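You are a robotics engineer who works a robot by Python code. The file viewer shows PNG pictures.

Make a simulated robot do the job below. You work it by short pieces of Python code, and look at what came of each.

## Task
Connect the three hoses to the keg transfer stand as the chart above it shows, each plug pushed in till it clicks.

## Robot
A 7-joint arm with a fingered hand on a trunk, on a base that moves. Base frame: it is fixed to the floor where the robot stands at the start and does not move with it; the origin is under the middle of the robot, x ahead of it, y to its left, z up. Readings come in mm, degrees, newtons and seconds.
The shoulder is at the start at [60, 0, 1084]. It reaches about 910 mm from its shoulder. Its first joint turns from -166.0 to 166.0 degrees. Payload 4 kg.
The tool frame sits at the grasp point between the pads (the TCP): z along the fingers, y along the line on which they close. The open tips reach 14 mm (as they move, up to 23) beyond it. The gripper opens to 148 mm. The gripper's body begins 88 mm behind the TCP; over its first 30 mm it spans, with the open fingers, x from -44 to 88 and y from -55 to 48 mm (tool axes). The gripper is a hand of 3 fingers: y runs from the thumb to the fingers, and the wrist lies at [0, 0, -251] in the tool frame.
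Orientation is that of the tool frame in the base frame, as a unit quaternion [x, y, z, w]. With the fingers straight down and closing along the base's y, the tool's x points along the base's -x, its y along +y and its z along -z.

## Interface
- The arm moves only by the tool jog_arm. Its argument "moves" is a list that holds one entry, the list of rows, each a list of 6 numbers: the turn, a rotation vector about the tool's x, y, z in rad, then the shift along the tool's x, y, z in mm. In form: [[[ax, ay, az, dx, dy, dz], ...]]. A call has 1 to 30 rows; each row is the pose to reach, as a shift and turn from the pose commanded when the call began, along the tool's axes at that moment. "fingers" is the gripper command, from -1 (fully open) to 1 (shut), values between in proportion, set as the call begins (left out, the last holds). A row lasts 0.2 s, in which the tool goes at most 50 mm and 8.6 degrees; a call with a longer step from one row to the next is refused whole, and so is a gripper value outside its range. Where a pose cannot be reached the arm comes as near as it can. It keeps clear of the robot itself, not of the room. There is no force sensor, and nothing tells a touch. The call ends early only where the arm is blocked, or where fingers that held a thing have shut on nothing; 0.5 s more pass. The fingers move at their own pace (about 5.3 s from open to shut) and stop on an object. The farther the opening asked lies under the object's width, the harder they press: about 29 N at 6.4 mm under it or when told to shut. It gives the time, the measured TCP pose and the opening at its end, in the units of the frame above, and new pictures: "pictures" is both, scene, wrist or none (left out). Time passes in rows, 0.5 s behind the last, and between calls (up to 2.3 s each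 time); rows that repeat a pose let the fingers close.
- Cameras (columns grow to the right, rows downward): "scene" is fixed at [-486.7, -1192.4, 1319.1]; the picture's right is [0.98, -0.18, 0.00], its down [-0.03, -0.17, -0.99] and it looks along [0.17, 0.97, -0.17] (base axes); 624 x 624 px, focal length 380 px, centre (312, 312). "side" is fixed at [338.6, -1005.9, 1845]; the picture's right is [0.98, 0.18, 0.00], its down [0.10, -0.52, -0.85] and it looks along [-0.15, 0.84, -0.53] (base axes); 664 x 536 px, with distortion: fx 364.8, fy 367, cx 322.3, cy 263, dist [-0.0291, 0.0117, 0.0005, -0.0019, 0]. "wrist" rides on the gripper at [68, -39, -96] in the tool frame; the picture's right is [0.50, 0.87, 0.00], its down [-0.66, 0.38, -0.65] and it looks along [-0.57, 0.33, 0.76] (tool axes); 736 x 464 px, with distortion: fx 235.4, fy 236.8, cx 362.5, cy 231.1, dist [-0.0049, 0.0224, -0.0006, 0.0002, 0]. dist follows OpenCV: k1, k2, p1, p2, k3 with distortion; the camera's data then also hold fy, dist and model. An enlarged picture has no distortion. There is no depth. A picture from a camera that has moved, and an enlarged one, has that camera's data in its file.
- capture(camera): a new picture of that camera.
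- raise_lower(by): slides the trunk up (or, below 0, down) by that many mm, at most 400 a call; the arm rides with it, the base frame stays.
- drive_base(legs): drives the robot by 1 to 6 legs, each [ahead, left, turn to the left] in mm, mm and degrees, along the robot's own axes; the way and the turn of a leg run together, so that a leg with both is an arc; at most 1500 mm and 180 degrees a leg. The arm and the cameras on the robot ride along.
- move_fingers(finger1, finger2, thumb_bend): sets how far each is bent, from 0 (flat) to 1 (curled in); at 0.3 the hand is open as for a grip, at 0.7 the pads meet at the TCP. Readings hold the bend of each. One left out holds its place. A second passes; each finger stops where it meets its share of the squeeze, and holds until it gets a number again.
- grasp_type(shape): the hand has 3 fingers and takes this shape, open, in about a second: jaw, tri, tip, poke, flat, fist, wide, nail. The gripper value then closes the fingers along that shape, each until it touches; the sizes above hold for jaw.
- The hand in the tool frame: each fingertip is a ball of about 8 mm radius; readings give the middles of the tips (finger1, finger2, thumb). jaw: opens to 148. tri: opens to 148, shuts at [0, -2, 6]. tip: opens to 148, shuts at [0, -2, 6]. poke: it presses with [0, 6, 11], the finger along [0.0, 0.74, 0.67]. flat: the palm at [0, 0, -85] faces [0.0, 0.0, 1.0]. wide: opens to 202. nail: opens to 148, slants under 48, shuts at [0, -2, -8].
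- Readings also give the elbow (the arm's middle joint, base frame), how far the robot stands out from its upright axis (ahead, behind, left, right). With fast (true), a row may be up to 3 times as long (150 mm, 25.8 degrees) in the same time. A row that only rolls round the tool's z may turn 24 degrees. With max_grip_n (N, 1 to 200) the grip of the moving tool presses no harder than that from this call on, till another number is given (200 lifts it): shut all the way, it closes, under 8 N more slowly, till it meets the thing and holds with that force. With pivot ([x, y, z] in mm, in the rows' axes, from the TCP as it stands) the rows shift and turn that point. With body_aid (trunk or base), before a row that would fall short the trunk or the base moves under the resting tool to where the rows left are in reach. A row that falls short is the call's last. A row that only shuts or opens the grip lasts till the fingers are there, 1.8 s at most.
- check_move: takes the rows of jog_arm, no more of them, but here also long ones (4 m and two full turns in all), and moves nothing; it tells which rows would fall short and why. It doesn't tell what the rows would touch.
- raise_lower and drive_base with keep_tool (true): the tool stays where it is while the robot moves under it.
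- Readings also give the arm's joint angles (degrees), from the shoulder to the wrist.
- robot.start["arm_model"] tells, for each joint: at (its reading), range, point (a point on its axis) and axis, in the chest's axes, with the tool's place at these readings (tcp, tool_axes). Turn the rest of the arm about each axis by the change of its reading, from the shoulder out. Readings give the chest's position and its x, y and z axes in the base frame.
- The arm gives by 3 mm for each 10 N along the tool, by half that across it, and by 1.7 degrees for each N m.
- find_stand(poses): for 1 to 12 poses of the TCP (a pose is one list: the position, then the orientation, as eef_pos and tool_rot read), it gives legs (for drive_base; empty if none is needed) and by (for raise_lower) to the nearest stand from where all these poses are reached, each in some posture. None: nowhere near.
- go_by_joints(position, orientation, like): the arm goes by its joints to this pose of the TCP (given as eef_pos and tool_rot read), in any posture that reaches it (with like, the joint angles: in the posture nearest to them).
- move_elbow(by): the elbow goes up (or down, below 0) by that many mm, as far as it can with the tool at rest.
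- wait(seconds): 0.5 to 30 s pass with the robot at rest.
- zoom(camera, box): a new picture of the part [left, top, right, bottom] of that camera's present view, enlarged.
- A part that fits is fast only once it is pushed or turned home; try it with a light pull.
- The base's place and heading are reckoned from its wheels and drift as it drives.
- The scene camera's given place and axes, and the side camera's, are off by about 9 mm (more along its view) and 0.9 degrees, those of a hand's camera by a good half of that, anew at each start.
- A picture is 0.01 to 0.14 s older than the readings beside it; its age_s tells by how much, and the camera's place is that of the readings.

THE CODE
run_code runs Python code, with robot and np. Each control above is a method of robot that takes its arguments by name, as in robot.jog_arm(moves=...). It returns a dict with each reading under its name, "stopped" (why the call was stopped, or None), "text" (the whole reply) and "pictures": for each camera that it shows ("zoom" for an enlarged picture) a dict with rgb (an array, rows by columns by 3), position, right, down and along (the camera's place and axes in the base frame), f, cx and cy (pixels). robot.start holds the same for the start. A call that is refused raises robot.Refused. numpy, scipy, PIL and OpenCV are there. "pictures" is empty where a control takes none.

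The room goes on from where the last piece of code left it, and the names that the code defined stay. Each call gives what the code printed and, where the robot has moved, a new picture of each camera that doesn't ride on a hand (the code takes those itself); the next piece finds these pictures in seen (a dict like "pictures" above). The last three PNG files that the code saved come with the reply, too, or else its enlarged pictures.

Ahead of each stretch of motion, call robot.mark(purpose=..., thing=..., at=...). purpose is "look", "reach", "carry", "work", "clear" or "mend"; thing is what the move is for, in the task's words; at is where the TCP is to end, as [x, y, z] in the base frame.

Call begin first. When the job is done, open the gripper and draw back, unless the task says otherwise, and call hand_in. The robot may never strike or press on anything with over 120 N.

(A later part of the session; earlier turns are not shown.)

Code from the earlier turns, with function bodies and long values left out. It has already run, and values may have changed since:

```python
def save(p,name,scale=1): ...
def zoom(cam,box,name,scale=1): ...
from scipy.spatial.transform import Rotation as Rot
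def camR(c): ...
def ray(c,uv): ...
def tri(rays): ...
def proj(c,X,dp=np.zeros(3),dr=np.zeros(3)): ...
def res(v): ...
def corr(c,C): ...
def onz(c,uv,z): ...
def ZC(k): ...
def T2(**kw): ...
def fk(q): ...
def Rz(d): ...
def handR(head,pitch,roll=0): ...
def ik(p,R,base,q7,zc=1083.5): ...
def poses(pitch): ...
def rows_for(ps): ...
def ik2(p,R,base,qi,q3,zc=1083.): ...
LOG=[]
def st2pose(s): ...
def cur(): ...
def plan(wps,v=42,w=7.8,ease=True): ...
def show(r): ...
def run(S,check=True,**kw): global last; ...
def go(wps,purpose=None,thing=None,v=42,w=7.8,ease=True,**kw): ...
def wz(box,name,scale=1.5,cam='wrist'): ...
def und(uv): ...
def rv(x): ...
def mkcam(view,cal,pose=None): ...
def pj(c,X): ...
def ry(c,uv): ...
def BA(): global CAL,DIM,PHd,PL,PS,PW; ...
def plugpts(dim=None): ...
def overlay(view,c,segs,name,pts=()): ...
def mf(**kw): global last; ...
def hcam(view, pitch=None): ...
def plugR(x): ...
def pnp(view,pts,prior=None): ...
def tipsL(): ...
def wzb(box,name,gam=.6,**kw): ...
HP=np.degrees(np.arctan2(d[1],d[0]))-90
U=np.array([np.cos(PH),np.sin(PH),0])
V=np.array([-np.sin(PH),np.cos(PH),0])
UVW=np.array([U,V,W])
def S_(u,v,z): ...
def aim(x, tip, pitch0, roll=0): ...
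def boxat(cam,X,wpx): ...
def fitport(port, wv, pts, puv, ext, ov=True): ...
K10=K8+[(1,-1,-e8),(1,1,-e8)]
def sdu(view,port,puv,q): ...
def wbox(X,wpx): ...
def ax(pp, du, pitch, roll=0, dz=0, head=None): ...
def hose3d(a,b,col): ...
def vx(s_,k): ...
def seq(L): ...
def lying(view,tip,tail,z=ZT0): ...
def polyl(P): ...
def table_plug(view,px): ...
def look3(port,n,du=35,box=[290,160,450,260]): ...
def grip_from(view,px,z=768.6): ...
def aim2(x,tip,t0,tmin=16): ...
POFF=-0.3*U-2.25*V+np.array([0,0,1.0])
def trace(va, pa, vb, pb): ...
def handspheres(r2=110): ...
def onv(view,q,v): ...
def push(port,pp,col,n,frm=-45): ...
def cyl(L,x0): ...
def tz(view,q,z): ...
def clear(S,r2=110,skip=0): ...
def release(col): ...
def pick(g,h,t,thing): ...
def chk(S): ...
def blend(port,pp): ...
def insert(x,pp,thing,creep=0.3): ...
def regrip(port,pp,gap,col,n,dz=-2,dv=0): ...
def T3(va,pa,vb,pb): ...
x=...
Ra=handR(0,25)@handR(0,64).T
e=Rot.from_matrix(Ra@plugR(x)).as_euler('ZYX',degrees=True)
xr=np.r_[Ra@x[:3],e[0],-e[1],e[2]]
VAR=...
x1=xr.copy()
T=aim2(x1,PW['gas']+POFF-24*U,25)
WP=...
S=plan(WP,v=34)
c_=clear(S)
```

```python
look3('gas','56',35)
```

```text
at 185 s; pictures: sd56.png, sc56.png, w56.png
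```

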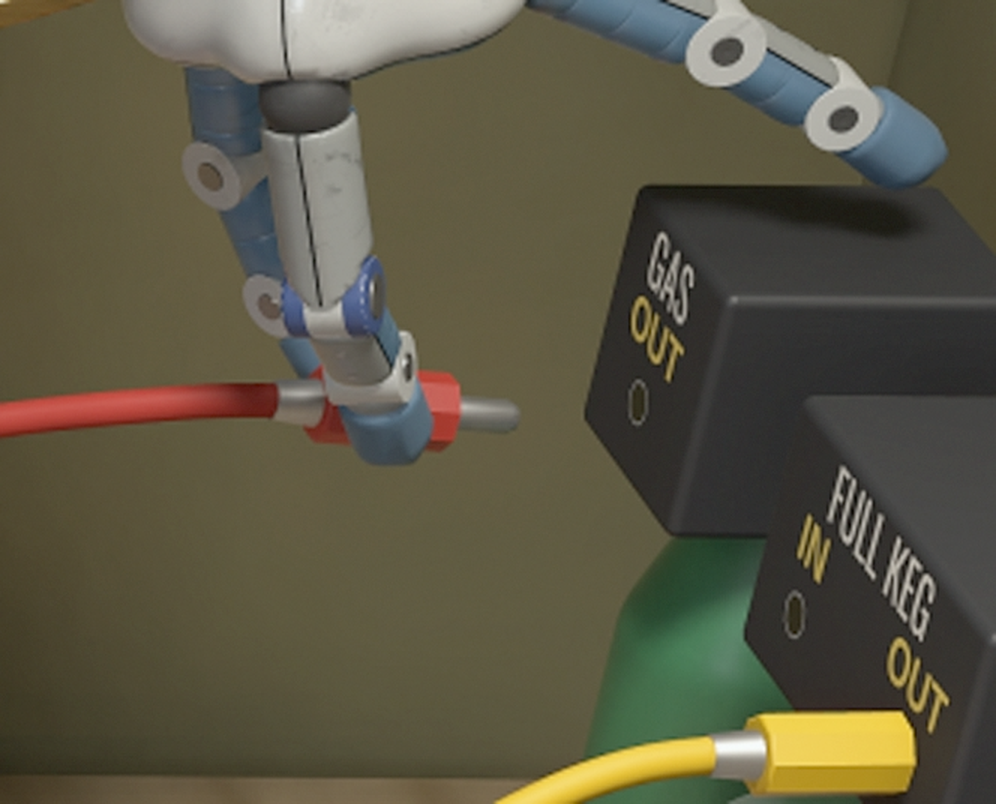

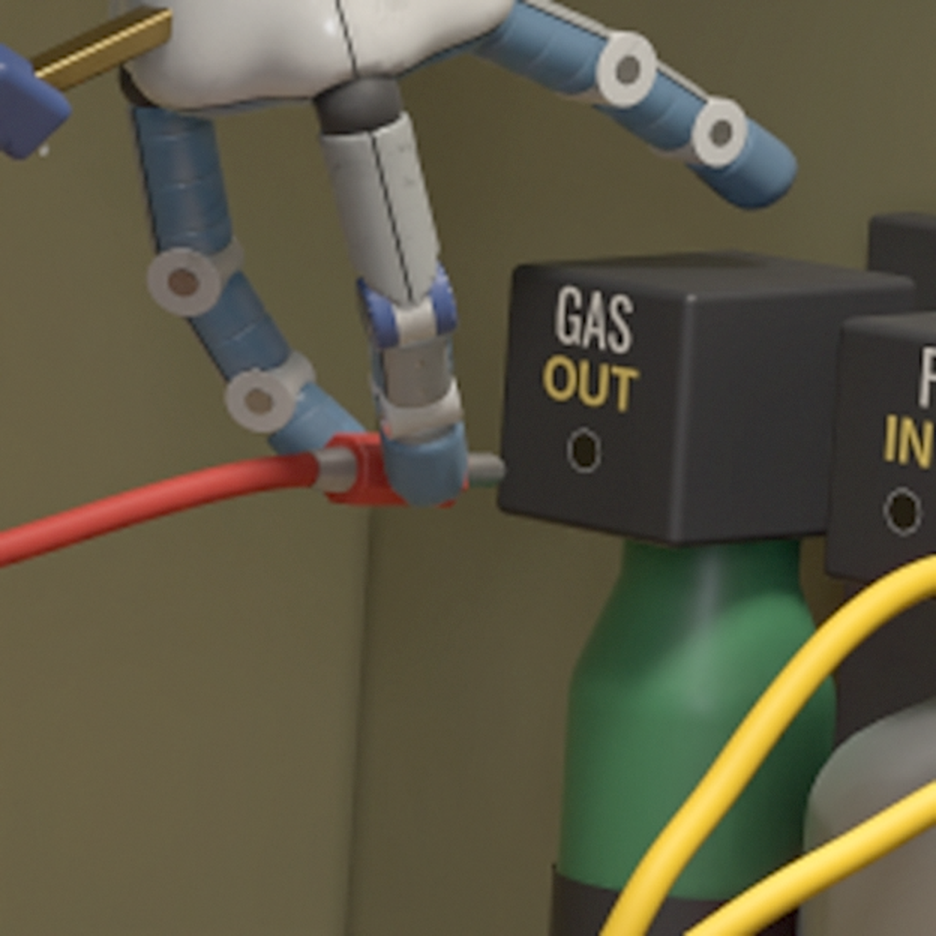

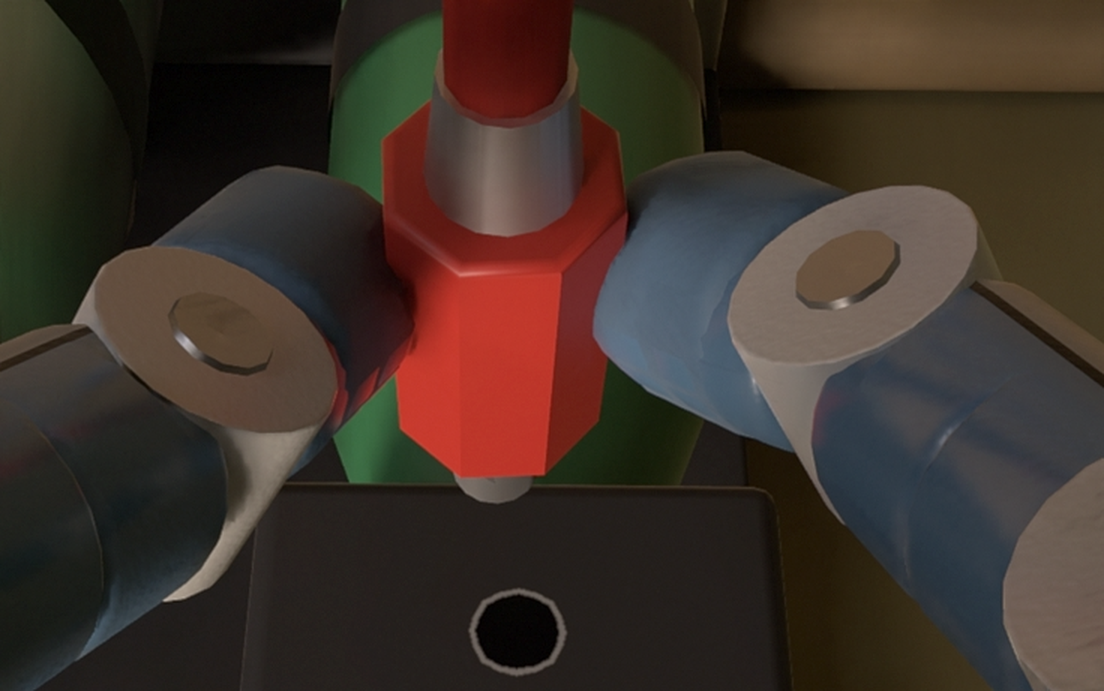

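```python
px=[(462,476),(545,474),(399,427),(599,421),(459,276),(562,273),(385,211),(626,208),(383,138),(619,132)]
x,pp=fitport('gas','w56',list(zip(K10,px)),(518,632),[('sd56',(638.5,403),[(57.5,(521,415)),(44,(460,413)),(1.5,(277,401))]),('sc56',(584,450),[(53.5,(491,469)),(0,(311,469))])])
pp=blend('gas',pp)
```

```text
plug [ 3.01  0.32 -6.78 -0.24 -3.09 -2.78] cost 8.4 rot [-0.01  0.21  0.23]
tip-port uvw [-26.93  -2.45  -2.46] yaw err -0.5 port offset uvw [ 2.41 -0.11  1.14]
[-0.26  0.47 -0.21  0.25  0.79  0.3  -0.06  0.26 -0.4  -0.8  -0.36 -0.76 -0.38  1.73  0.61  0.56 -0.06 -0.63  0.36 -0.63  0.05 -0.51  1.2  -0.05  0.57 -0.02
  0.53  0.58  0.21  1.2   0.98 -0.2   0.36  0.13 -1.13 -0.4  -1.61 -0.02]
offset used [ 1.88 -0.85  0.94]
at 185 s; pictures: none, as the robot has not moved
```

```python
pp=PW['gas']+UVW.T@np.array([2.1,-0.35,1.1])
insert(x,pp,'first red plug into GAS OUT')
look3('gas','57',10)
```

```text
left tilt 0.0 from -26.61296874626452
6 rows; clearance {'heads': (17, 5)}
t 186.1 stopped None err uvw [-2.08 -0.07  0.84] rot err [-0.04  0.06  0.05] q [44.9, 53.2, 37.5, 55.4, -46.8, 64.6, -9.4] chest [219.1, 294.1, 1083.9]
  bend [0.63, 0.03, 0.7] open 13.0 tips(F,L,up) [[-10.6, 14.0, -10.6], [111.6, -0.1, 13.1], [-8.4, -14.3, -11.4]] g uvw [893.17 621.96 992.07]
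at 186 s; pictures: scene, side, sd57.png, sc57.png, w57.png
```

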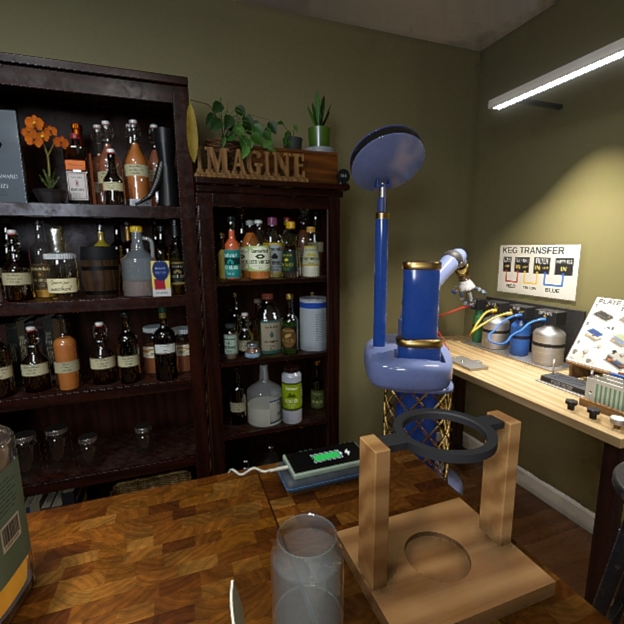

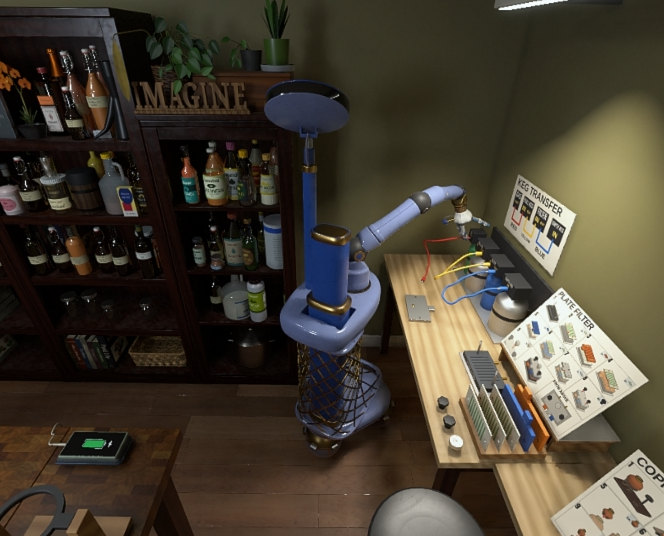

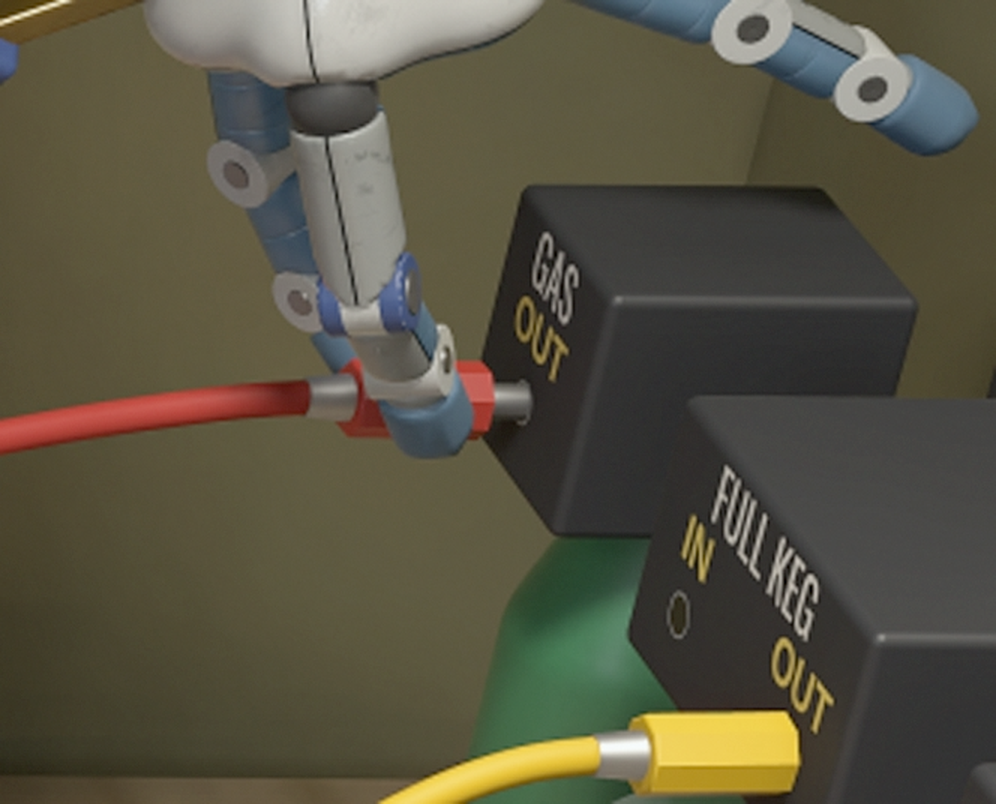

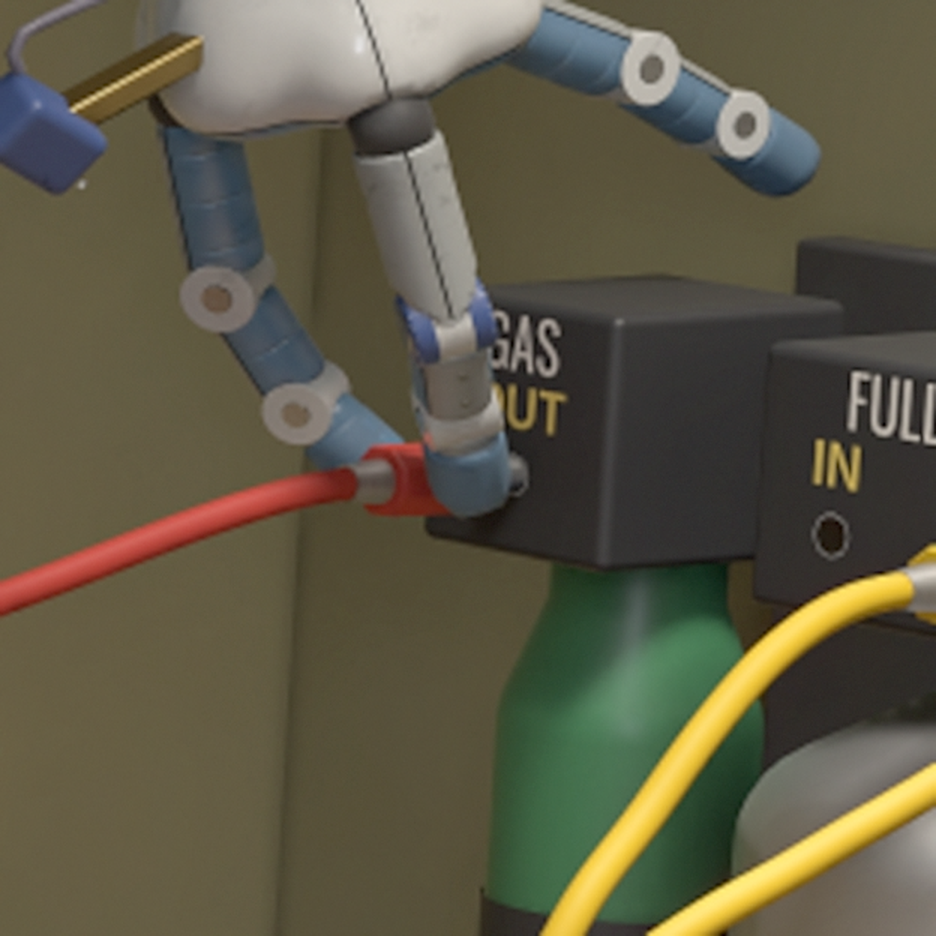

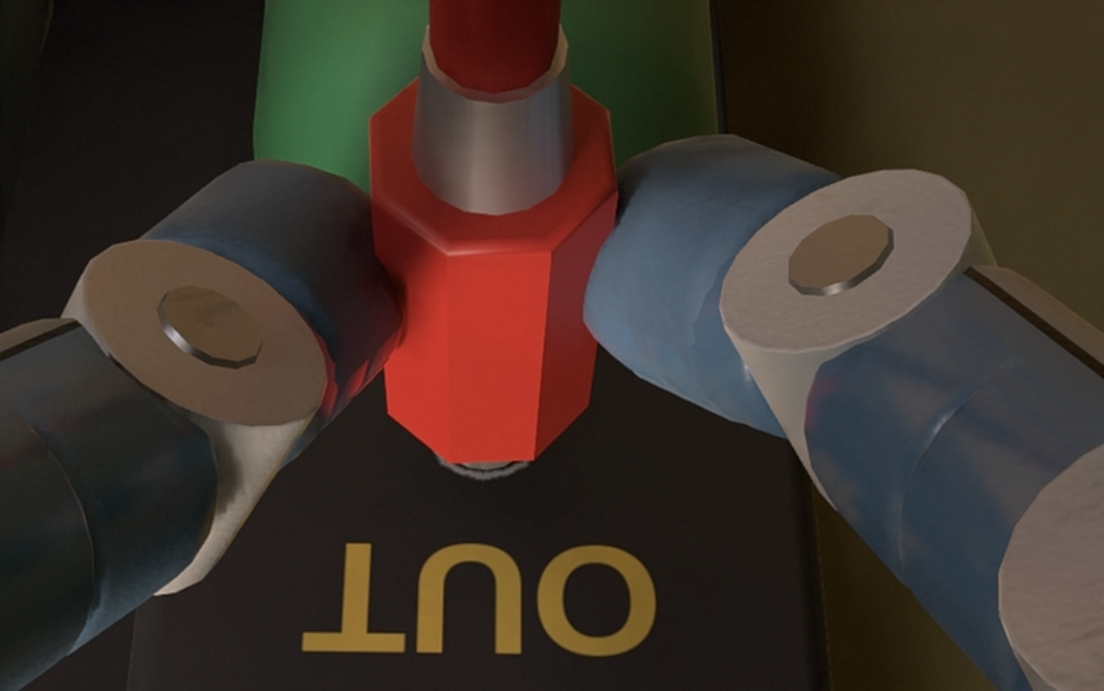

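```python
gap=9.8;d=-35.5-gap
for PT_,RL_ in((78,-8),(80,-5),(78,8)):
    S=plan([ax(pp,d+3,48,RL_*.7,3),ax(pp,d-2,PT_,RL_,-3)]);S=np.r_[S,seq([ax(pp,dd,PT_,RL_) for dd in(-40,-25)])]
    clear(S);print(PT_,RL_,chk(S))
wzb([0,0,736,464],'wfull',gam=.7)
wzb(boxat('side',S_(760,600,880),110),'sdfull',cam='side',gam=.7)
wzb(boxat('scene',S_(760,600,880),110),'scfull',cam='scene',gam=.7)
```

```text
11 rows; clearance {'heads': (15, 10), 'kegs': (36, 10)}
78 -8 every row is in reach
11 rows; clearance {'heads': (14, 10), 'kegs': (37, 10)}
80 -5 every row is in reach
11 rows; clearance {'heads': (15, 10), 'kegs': (37, 10)}
78 8 every row is in reach
at 186 s; pictures: scene, side, wfull.png, sdfull.png, scfull.png
```

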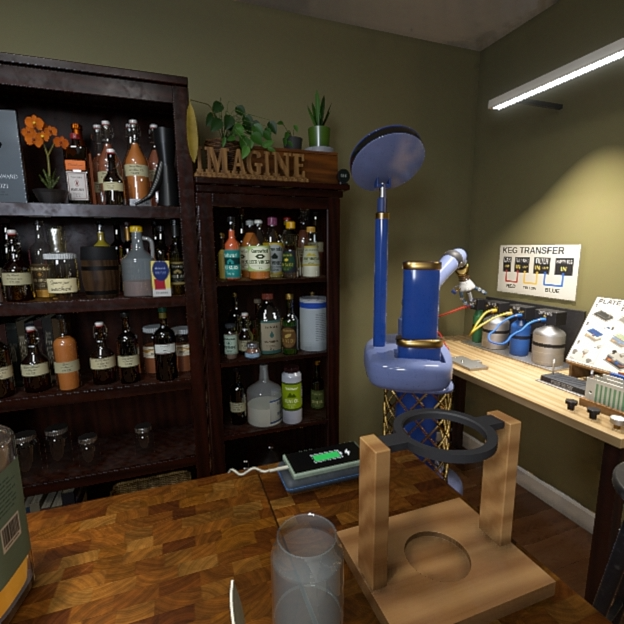

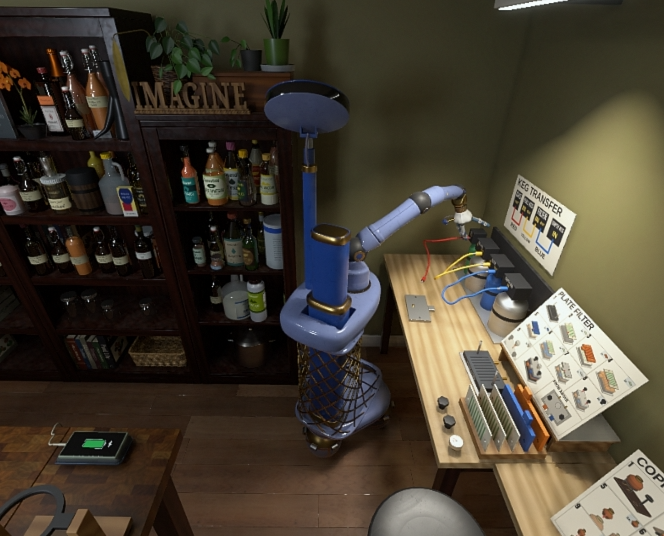

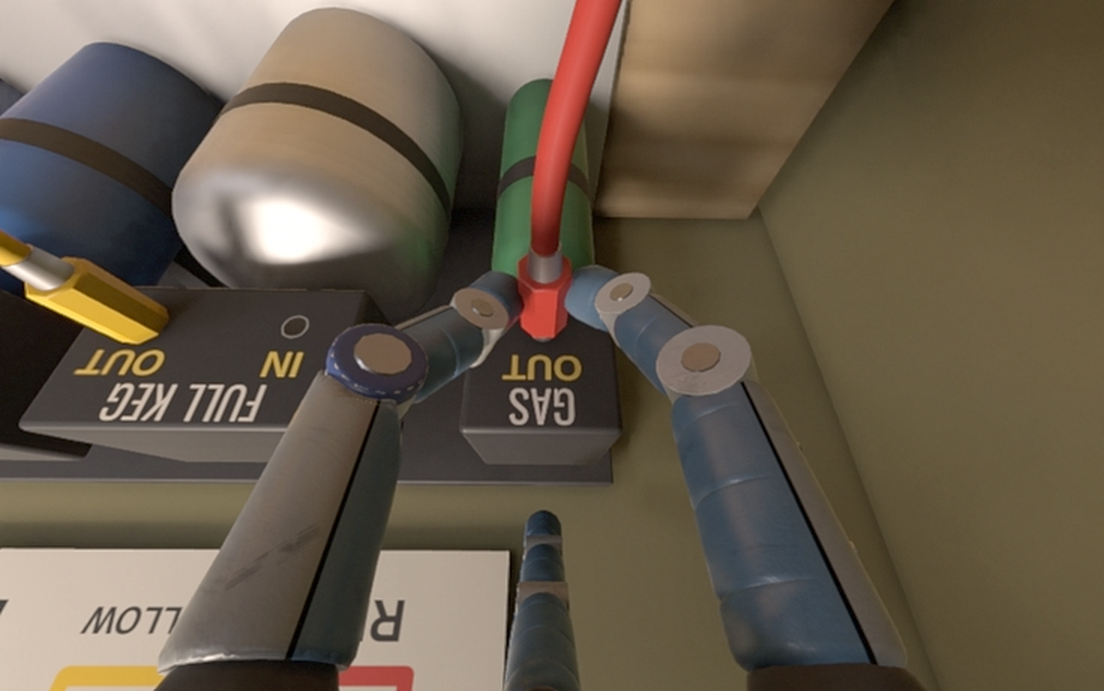

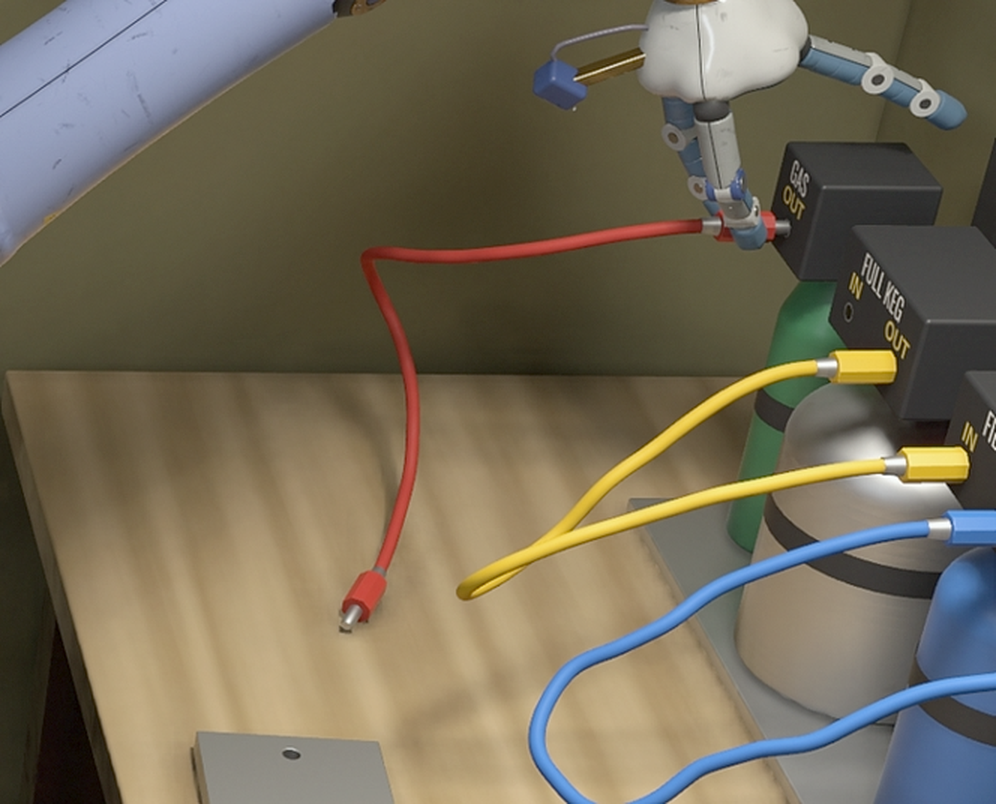

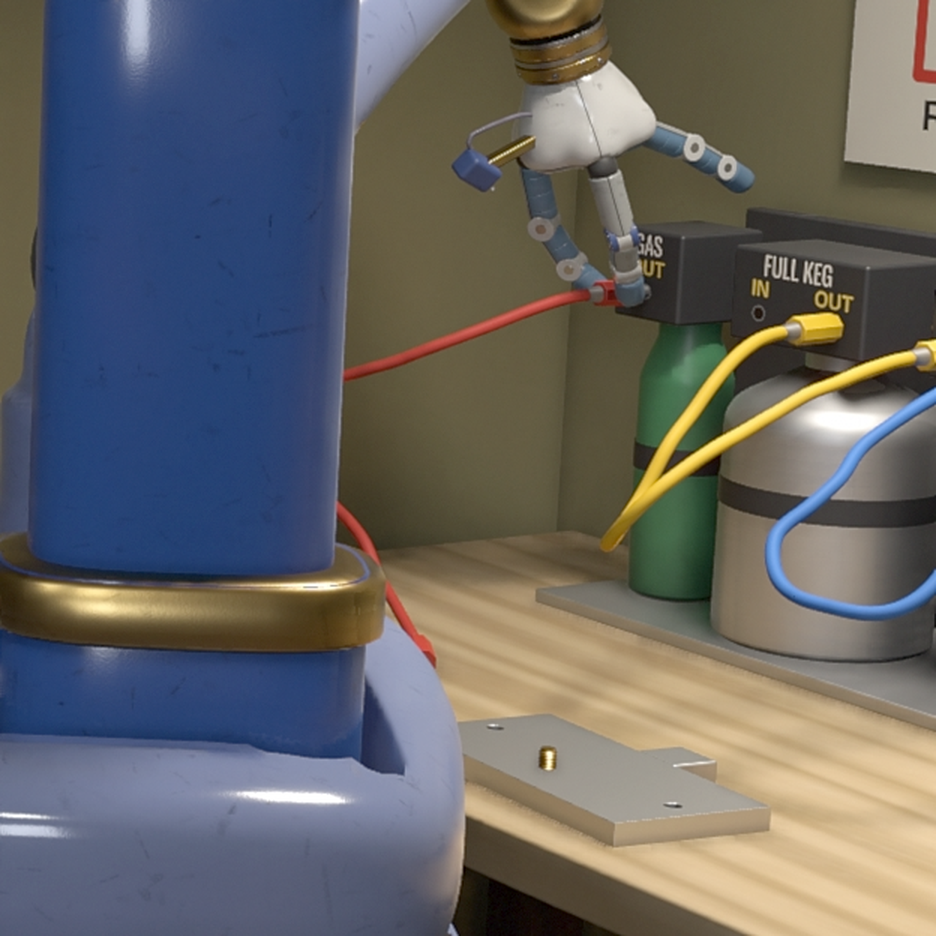

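```python
PT,RL=78,-8
regrip('gas',pp+0.3*V-0.5*U,gap,'red','58',dz=-2,dv=1)
```

```text
t 187.5 stopped None err uvw [ 0.58 -1.81 -0.56] rot err [-0.05 -0.06 -0.09] q [44.9, 53.3, 37.4, 55.2, -46.9, 64.5, -9.4] chest [219.6, 294.2, 1083.9]
  bend [0.6, 0.03, 0.6] open 31.3 tips(F,L,up) [[-14.3, 22.9, -5.9], [111.6, -0.1, 13.1], [-13.7, -23.7, -5.9]] g uvw [893.17 621.96 992.07]
t 190.0 stopped None err uvw [-1.46 -1.04  1.02] rot err [0.15 0.06 0.25] q [20.6, 45.1, 6.9, 104.3, -125.7, 61.5, 83.7] chest [219.5, 294.0, 1084.3]
  bend [0.61, 0.52, 0.61] open 40.6 tips(F,L,up) [[-12.3, 21.7, -5.8], [39.6, 0.4, -7.0], [-11.8, -21.5, -6.3]] g uvw [871.76 622.31 974.34]
t 193.1 stopped None err uvw [-2.76 -0.15  0.32] rot err [0.14 0.09 0.1 ] q [20.8, 45.0, 6.8, 104.2, -125.9, 61.2, 83.6] chest [219.0, 294.2, 1084.2]
  bend [0.68, 0.71, 0.67] open 7.6 tips(F,L,up) [[-6.2, 10.5, -6.3], [7.7, 0.3, -3.6], [-5.8, -9.6, -5.3]] g uvw [873.76 621.31 976.34]
at 193 s; pictures: scene, side, sd58a.png, w58.png, sd58.png
```

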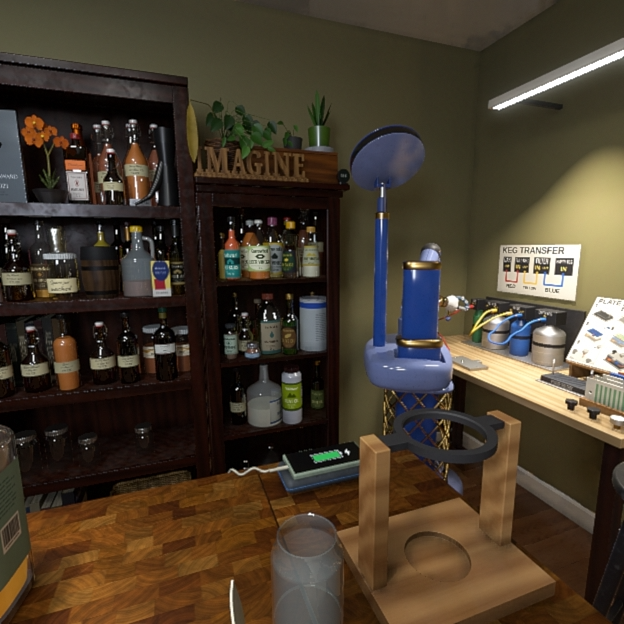

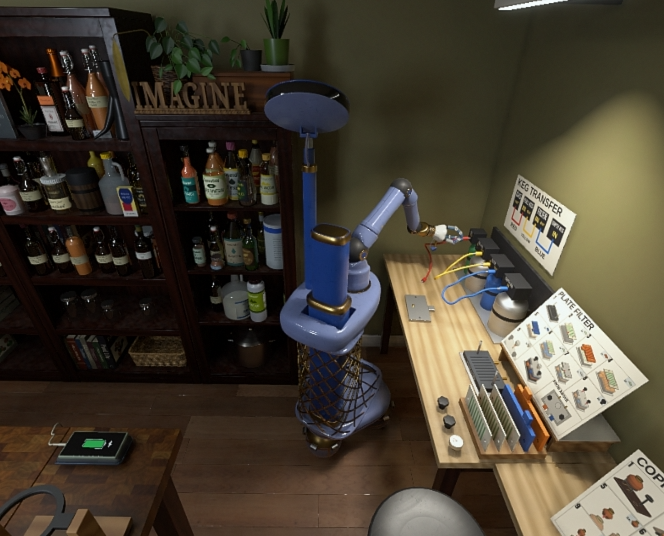

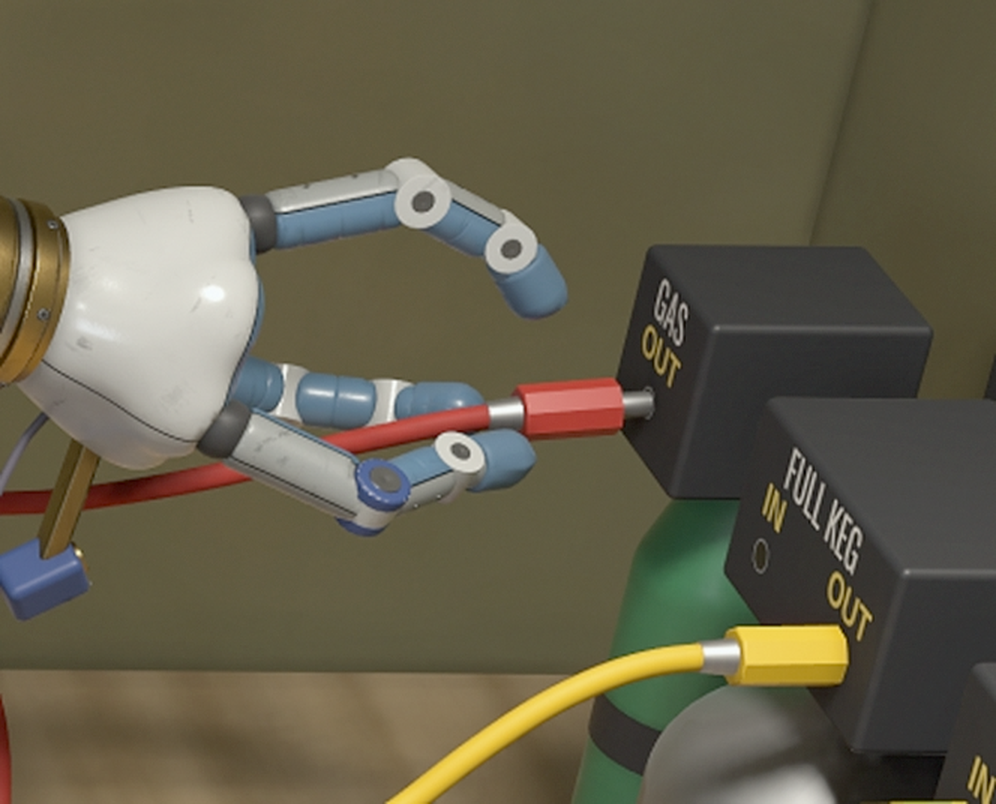

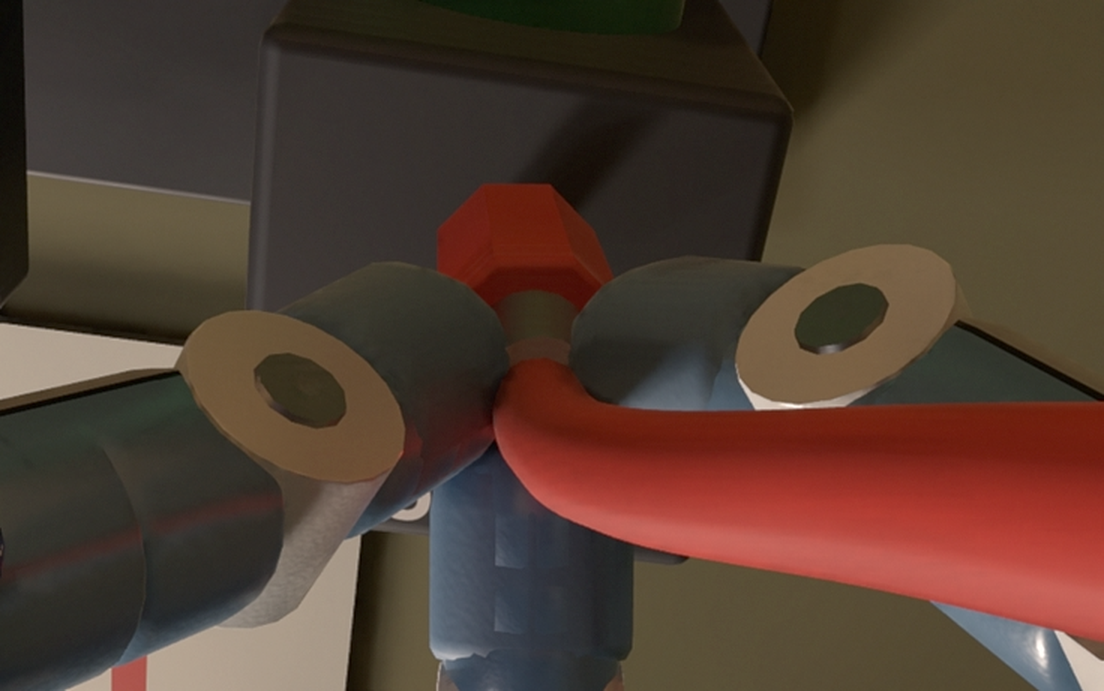

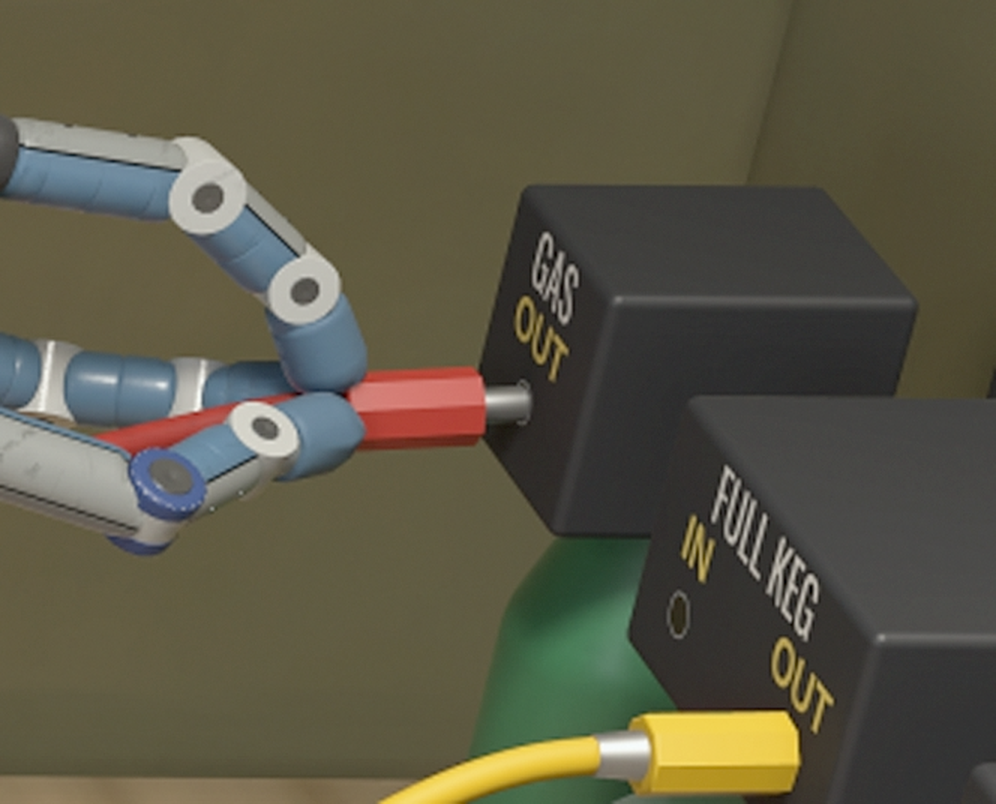

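```python
pq=pp+0.9*V-0.9*U+np.array([0,0,2.0])
push('gas',pq,'red','59',frm=-47)
```

```text
t 194.2 stopped None err uvw [-15.87   3.13   1.82] rot err [0.14 0.45 0.42] q [21.3, 45.4, 6.6, 102.3, -125.7, 59.4, 82.2] chest [215.6, 293.3, 1083.3]
  bend [0.68, 0.71, 0.67] open 8.9 tips(F,L,up) [[-6.7, 10.7, -4.9], [7.5, -0.5, -3.5], [-5.8, -9.6, -5.3]] g uvw [893.66 621.91 978.34]
not home? -15.869500856602299
at 194 s; pictures: scene, side, sd59a.png
```

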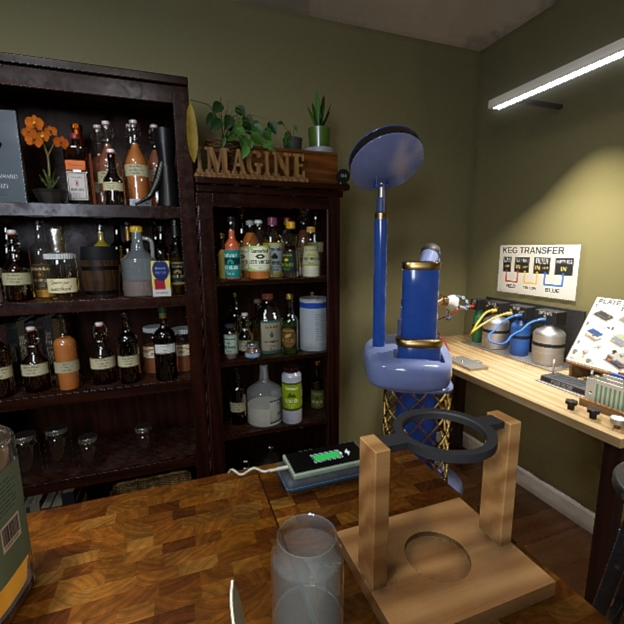

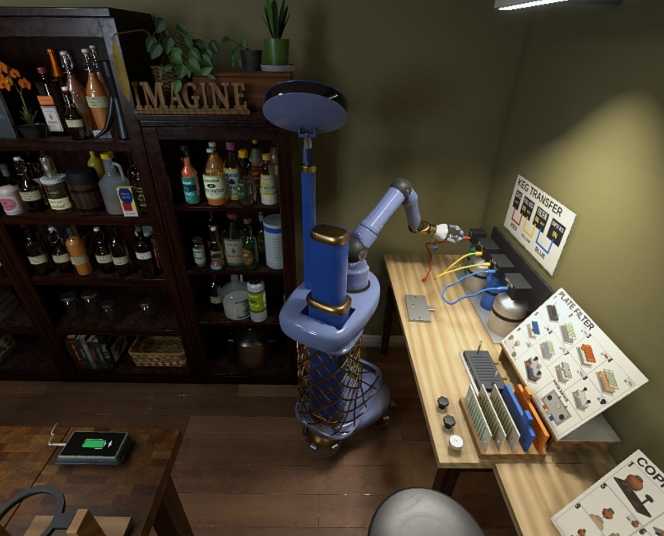

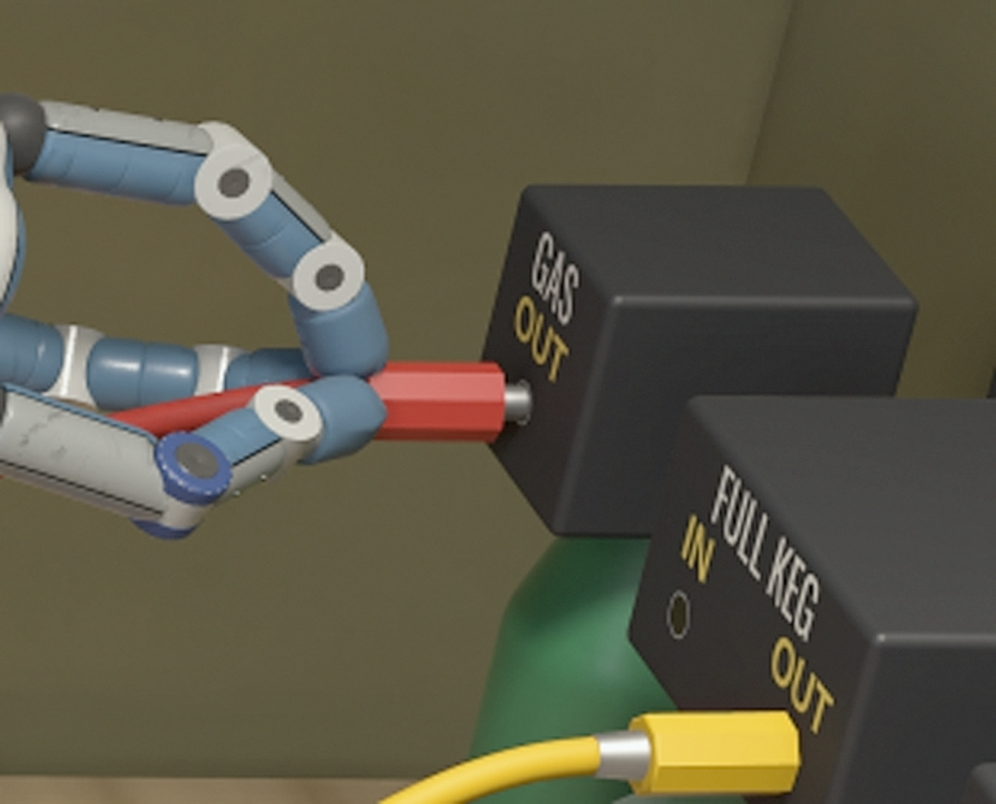

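```python
wzb([285,150,445,265],'w59',gam=.7)
wzb(boxat('scene',PW['gas']-20*U,30),'sc59',cam='scene',gam=.7)
for c,r in LOG:
    e=UVW@(np.array(r['eef_pos'])-c['p'])
    if e[0]<-6: print(r['clock'],(UVW@c['p']).round(1),e.round(1),r['chest position'],r['robot x, y, heading'],r['chest axes'][0])
```

```text
43.4 [888.2 361.8 986.2] [-10.7  -2.5   2.2] [217.2, 294.8, 1081.7] [218.7, 295.4, 68.8] [0.3618, 0.9322, 0.0012]
84.0 [888.8 461.8 986.1] [-12.8  -1.6   1.6] [217.2, 293.0, 1083.0] [218.6, 295.4, 68.8] [0.3617, 0.9323, 0.0015]
128.5 [888.2 304.2 987.3] [-10.7  -0.9   1.5] [215.9, 293.2, 1082.4] [218.6, 295.4, 68.8] [0.362, 0.9322, 0.0013]
151.0 [888.2 172.  986.4] [-11.1  -1.5   2.9] [216.8, 293.1, 1082.6] [218.7, 295.4, 68.8] [0.3622, 0.9321, 0.0014]
194.2 [889.7 623.4 988.7] [-15.9   3.1   1.8] [215.6, 293.3, 1083.3] [217.5, 289.7, 68.9] [0.3608, 0.9326, 0.0018]
at 194 s; pictures: w59.png, sc59.png
```

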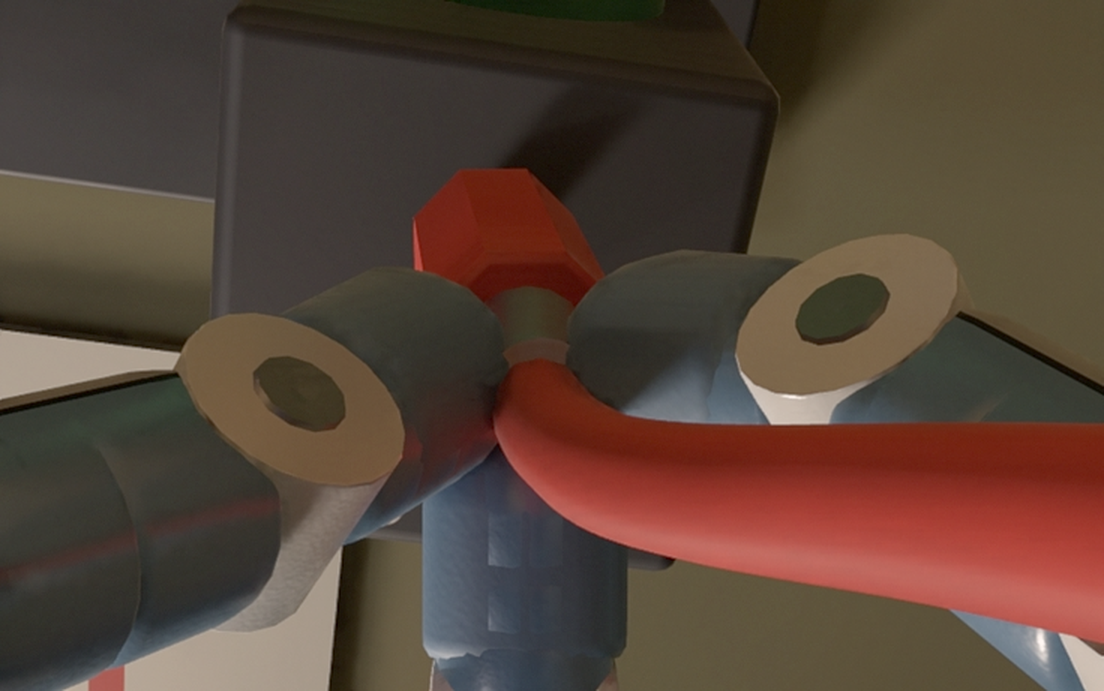

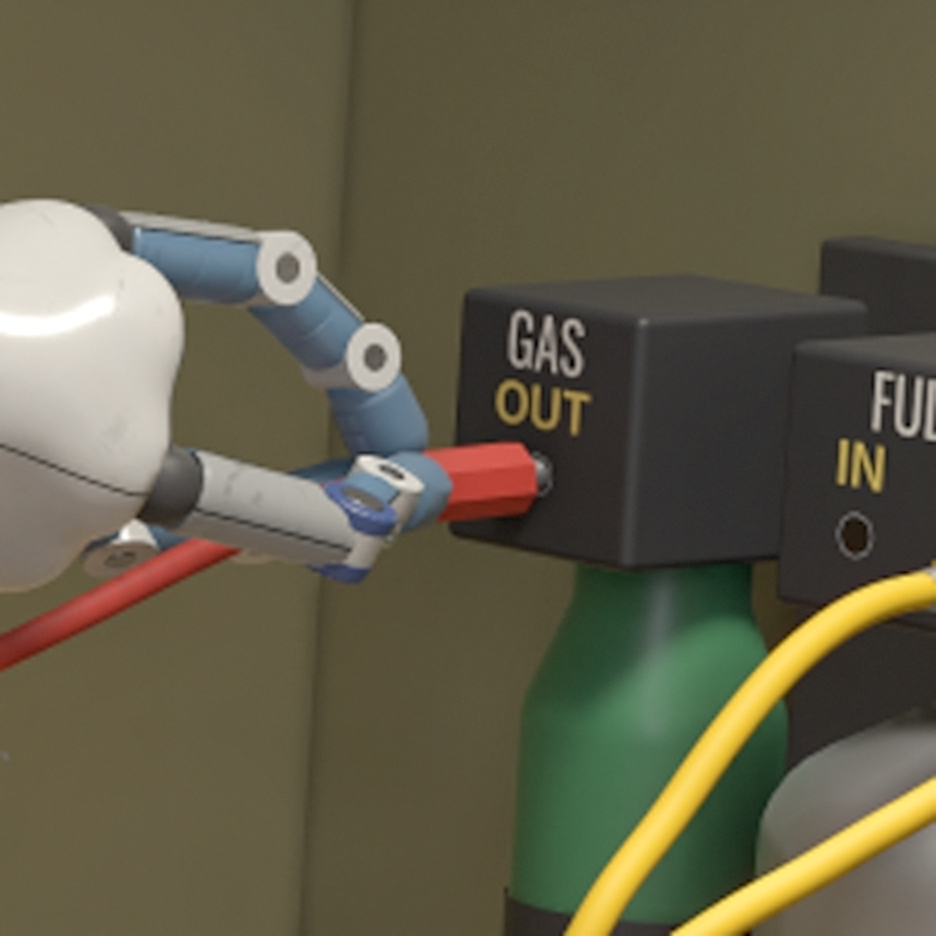

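```python
pq0=pq.copy();pq=pq0-5*V+np.array([0,0,.5])
robot.mark(purpose='work',thing='push red plug home',at=[float(a) for a in (pq-31*U).round()])
run(seq([ax(pq0+(pq-pq0)*s,d_,PT,RL) for s,d_ in((.5,-26),(.9,-25.5),(1,-24.5))]))
wzb([285,150,445,265],'w60',gam=.7)
wzb(boxat('side',PW['gas']-10*U,34),'sd60',cam='side',gam=.7)
```

```text
t 195.0 stopped None err uvw [-10.15   2.69   2.02] rot err [0.04 0.17 0.62] q [21.8, 45.3, 6.3, 102.4, -126.8, 59.0, 82.8] chest [217.4, 293.5, 1084.3]
  bend [0.68, 0.71, 0.67] open 9.1 tips(F,L,up) [[-6.0, 11.2, -5.7], [5.7, 0.3, -4.4], [-5.5, -9.4, -3.6]] g uvw [894.16 616.91 978.84]
at 195 s; pictures: scene, side, w60.png, sd60.png
```

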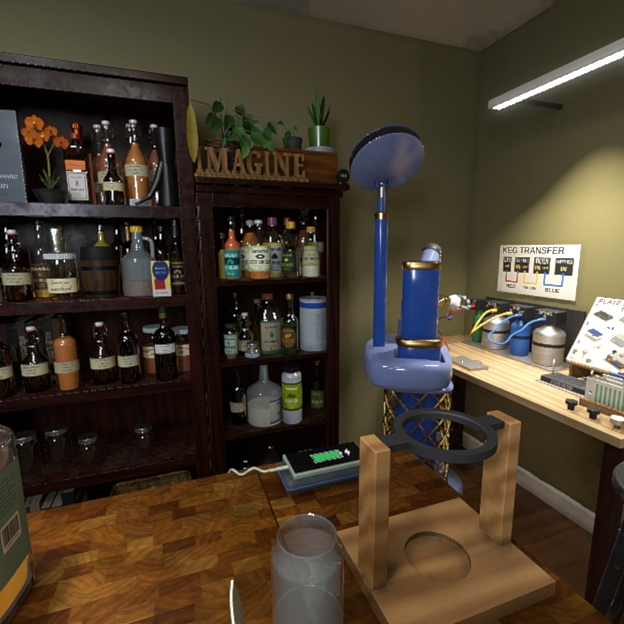

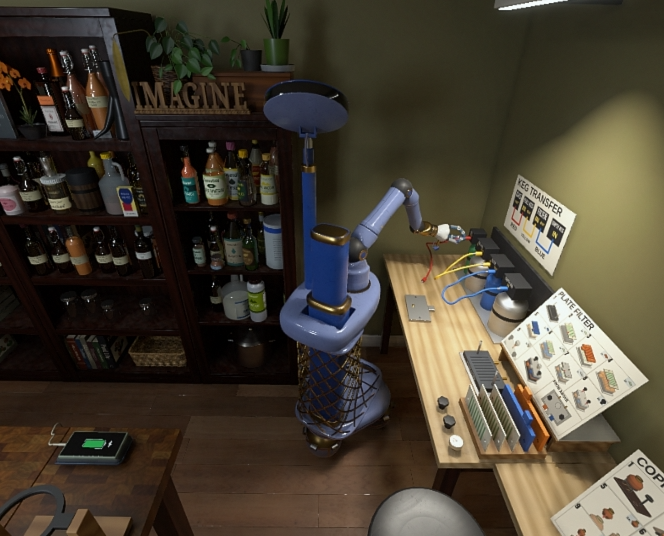

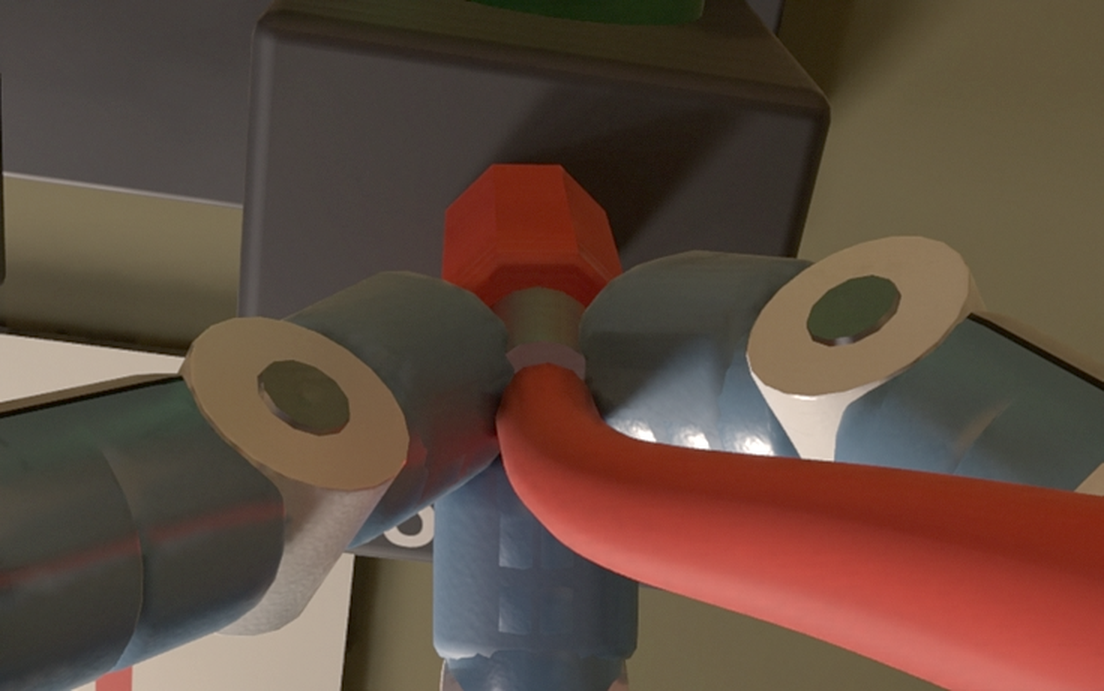

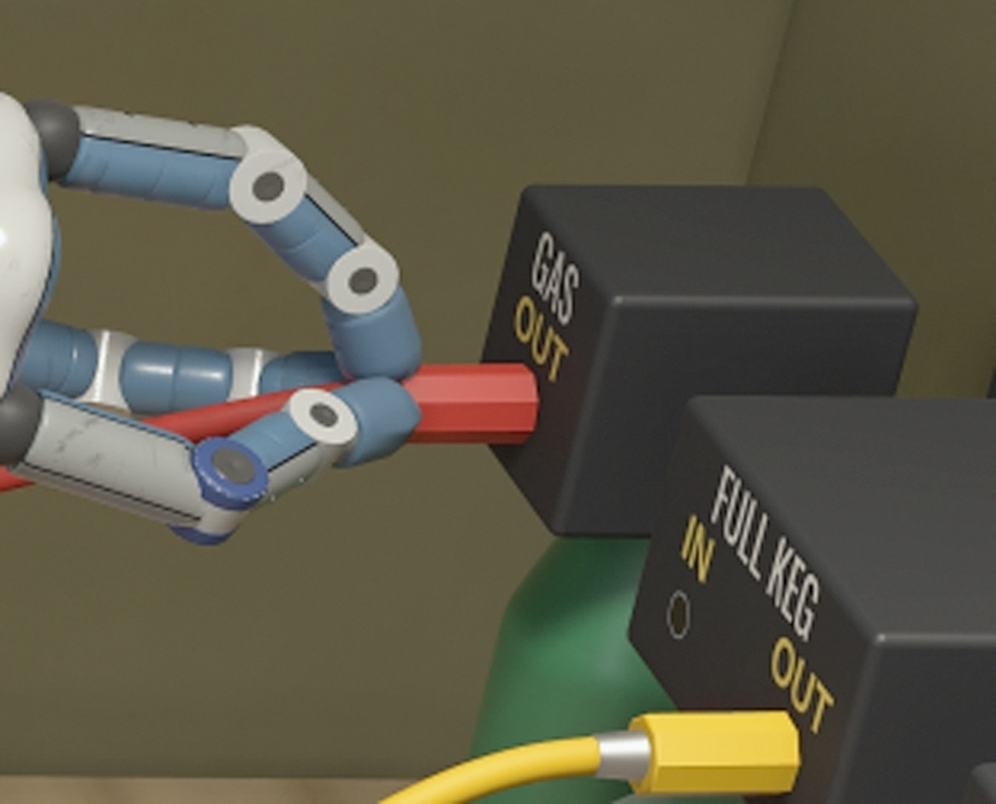

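```python
robot.mark(purpose='work',thing='light pull on red plug',at=[float(a) for a in (pq-45*U).round()])
run(seq([ax(pq+3*V,-33,PT,RL),ax(pq+5*V,-39.8,PT,RL)]))
wzb(boxat('side',PW['gas']-10*U,34),'sd61',cam='side',gam=.7)
wzb(boxat('side',S_(680,600,800),60),'sd62',cam='side',gam=.7)
wzb([0,0,736,464],'wfull',gam=.7)
```

```text
t 196.0 stopped None err uvw [ 3.98 -2.03  2.02] rot err [ 0.03 -0.23  0.13] q [21.1, 45.2, 6.3, 102.7, -126.1, 60.1, 82.8] chest [221.4, 292.9, 1084.1]
  bend [0.67, 0.71, 0.67] open 9.0 tips(F,L,up) [[-6.0, 11.2, -5.7], [6.7, 0.6, -4.2], [-5.5, -9.4, -3.6]] g uvw [878.86 621.91 978.84]
at 196 s; pictures: scene, side, sd61.png, sd62.png, wfull.png
```

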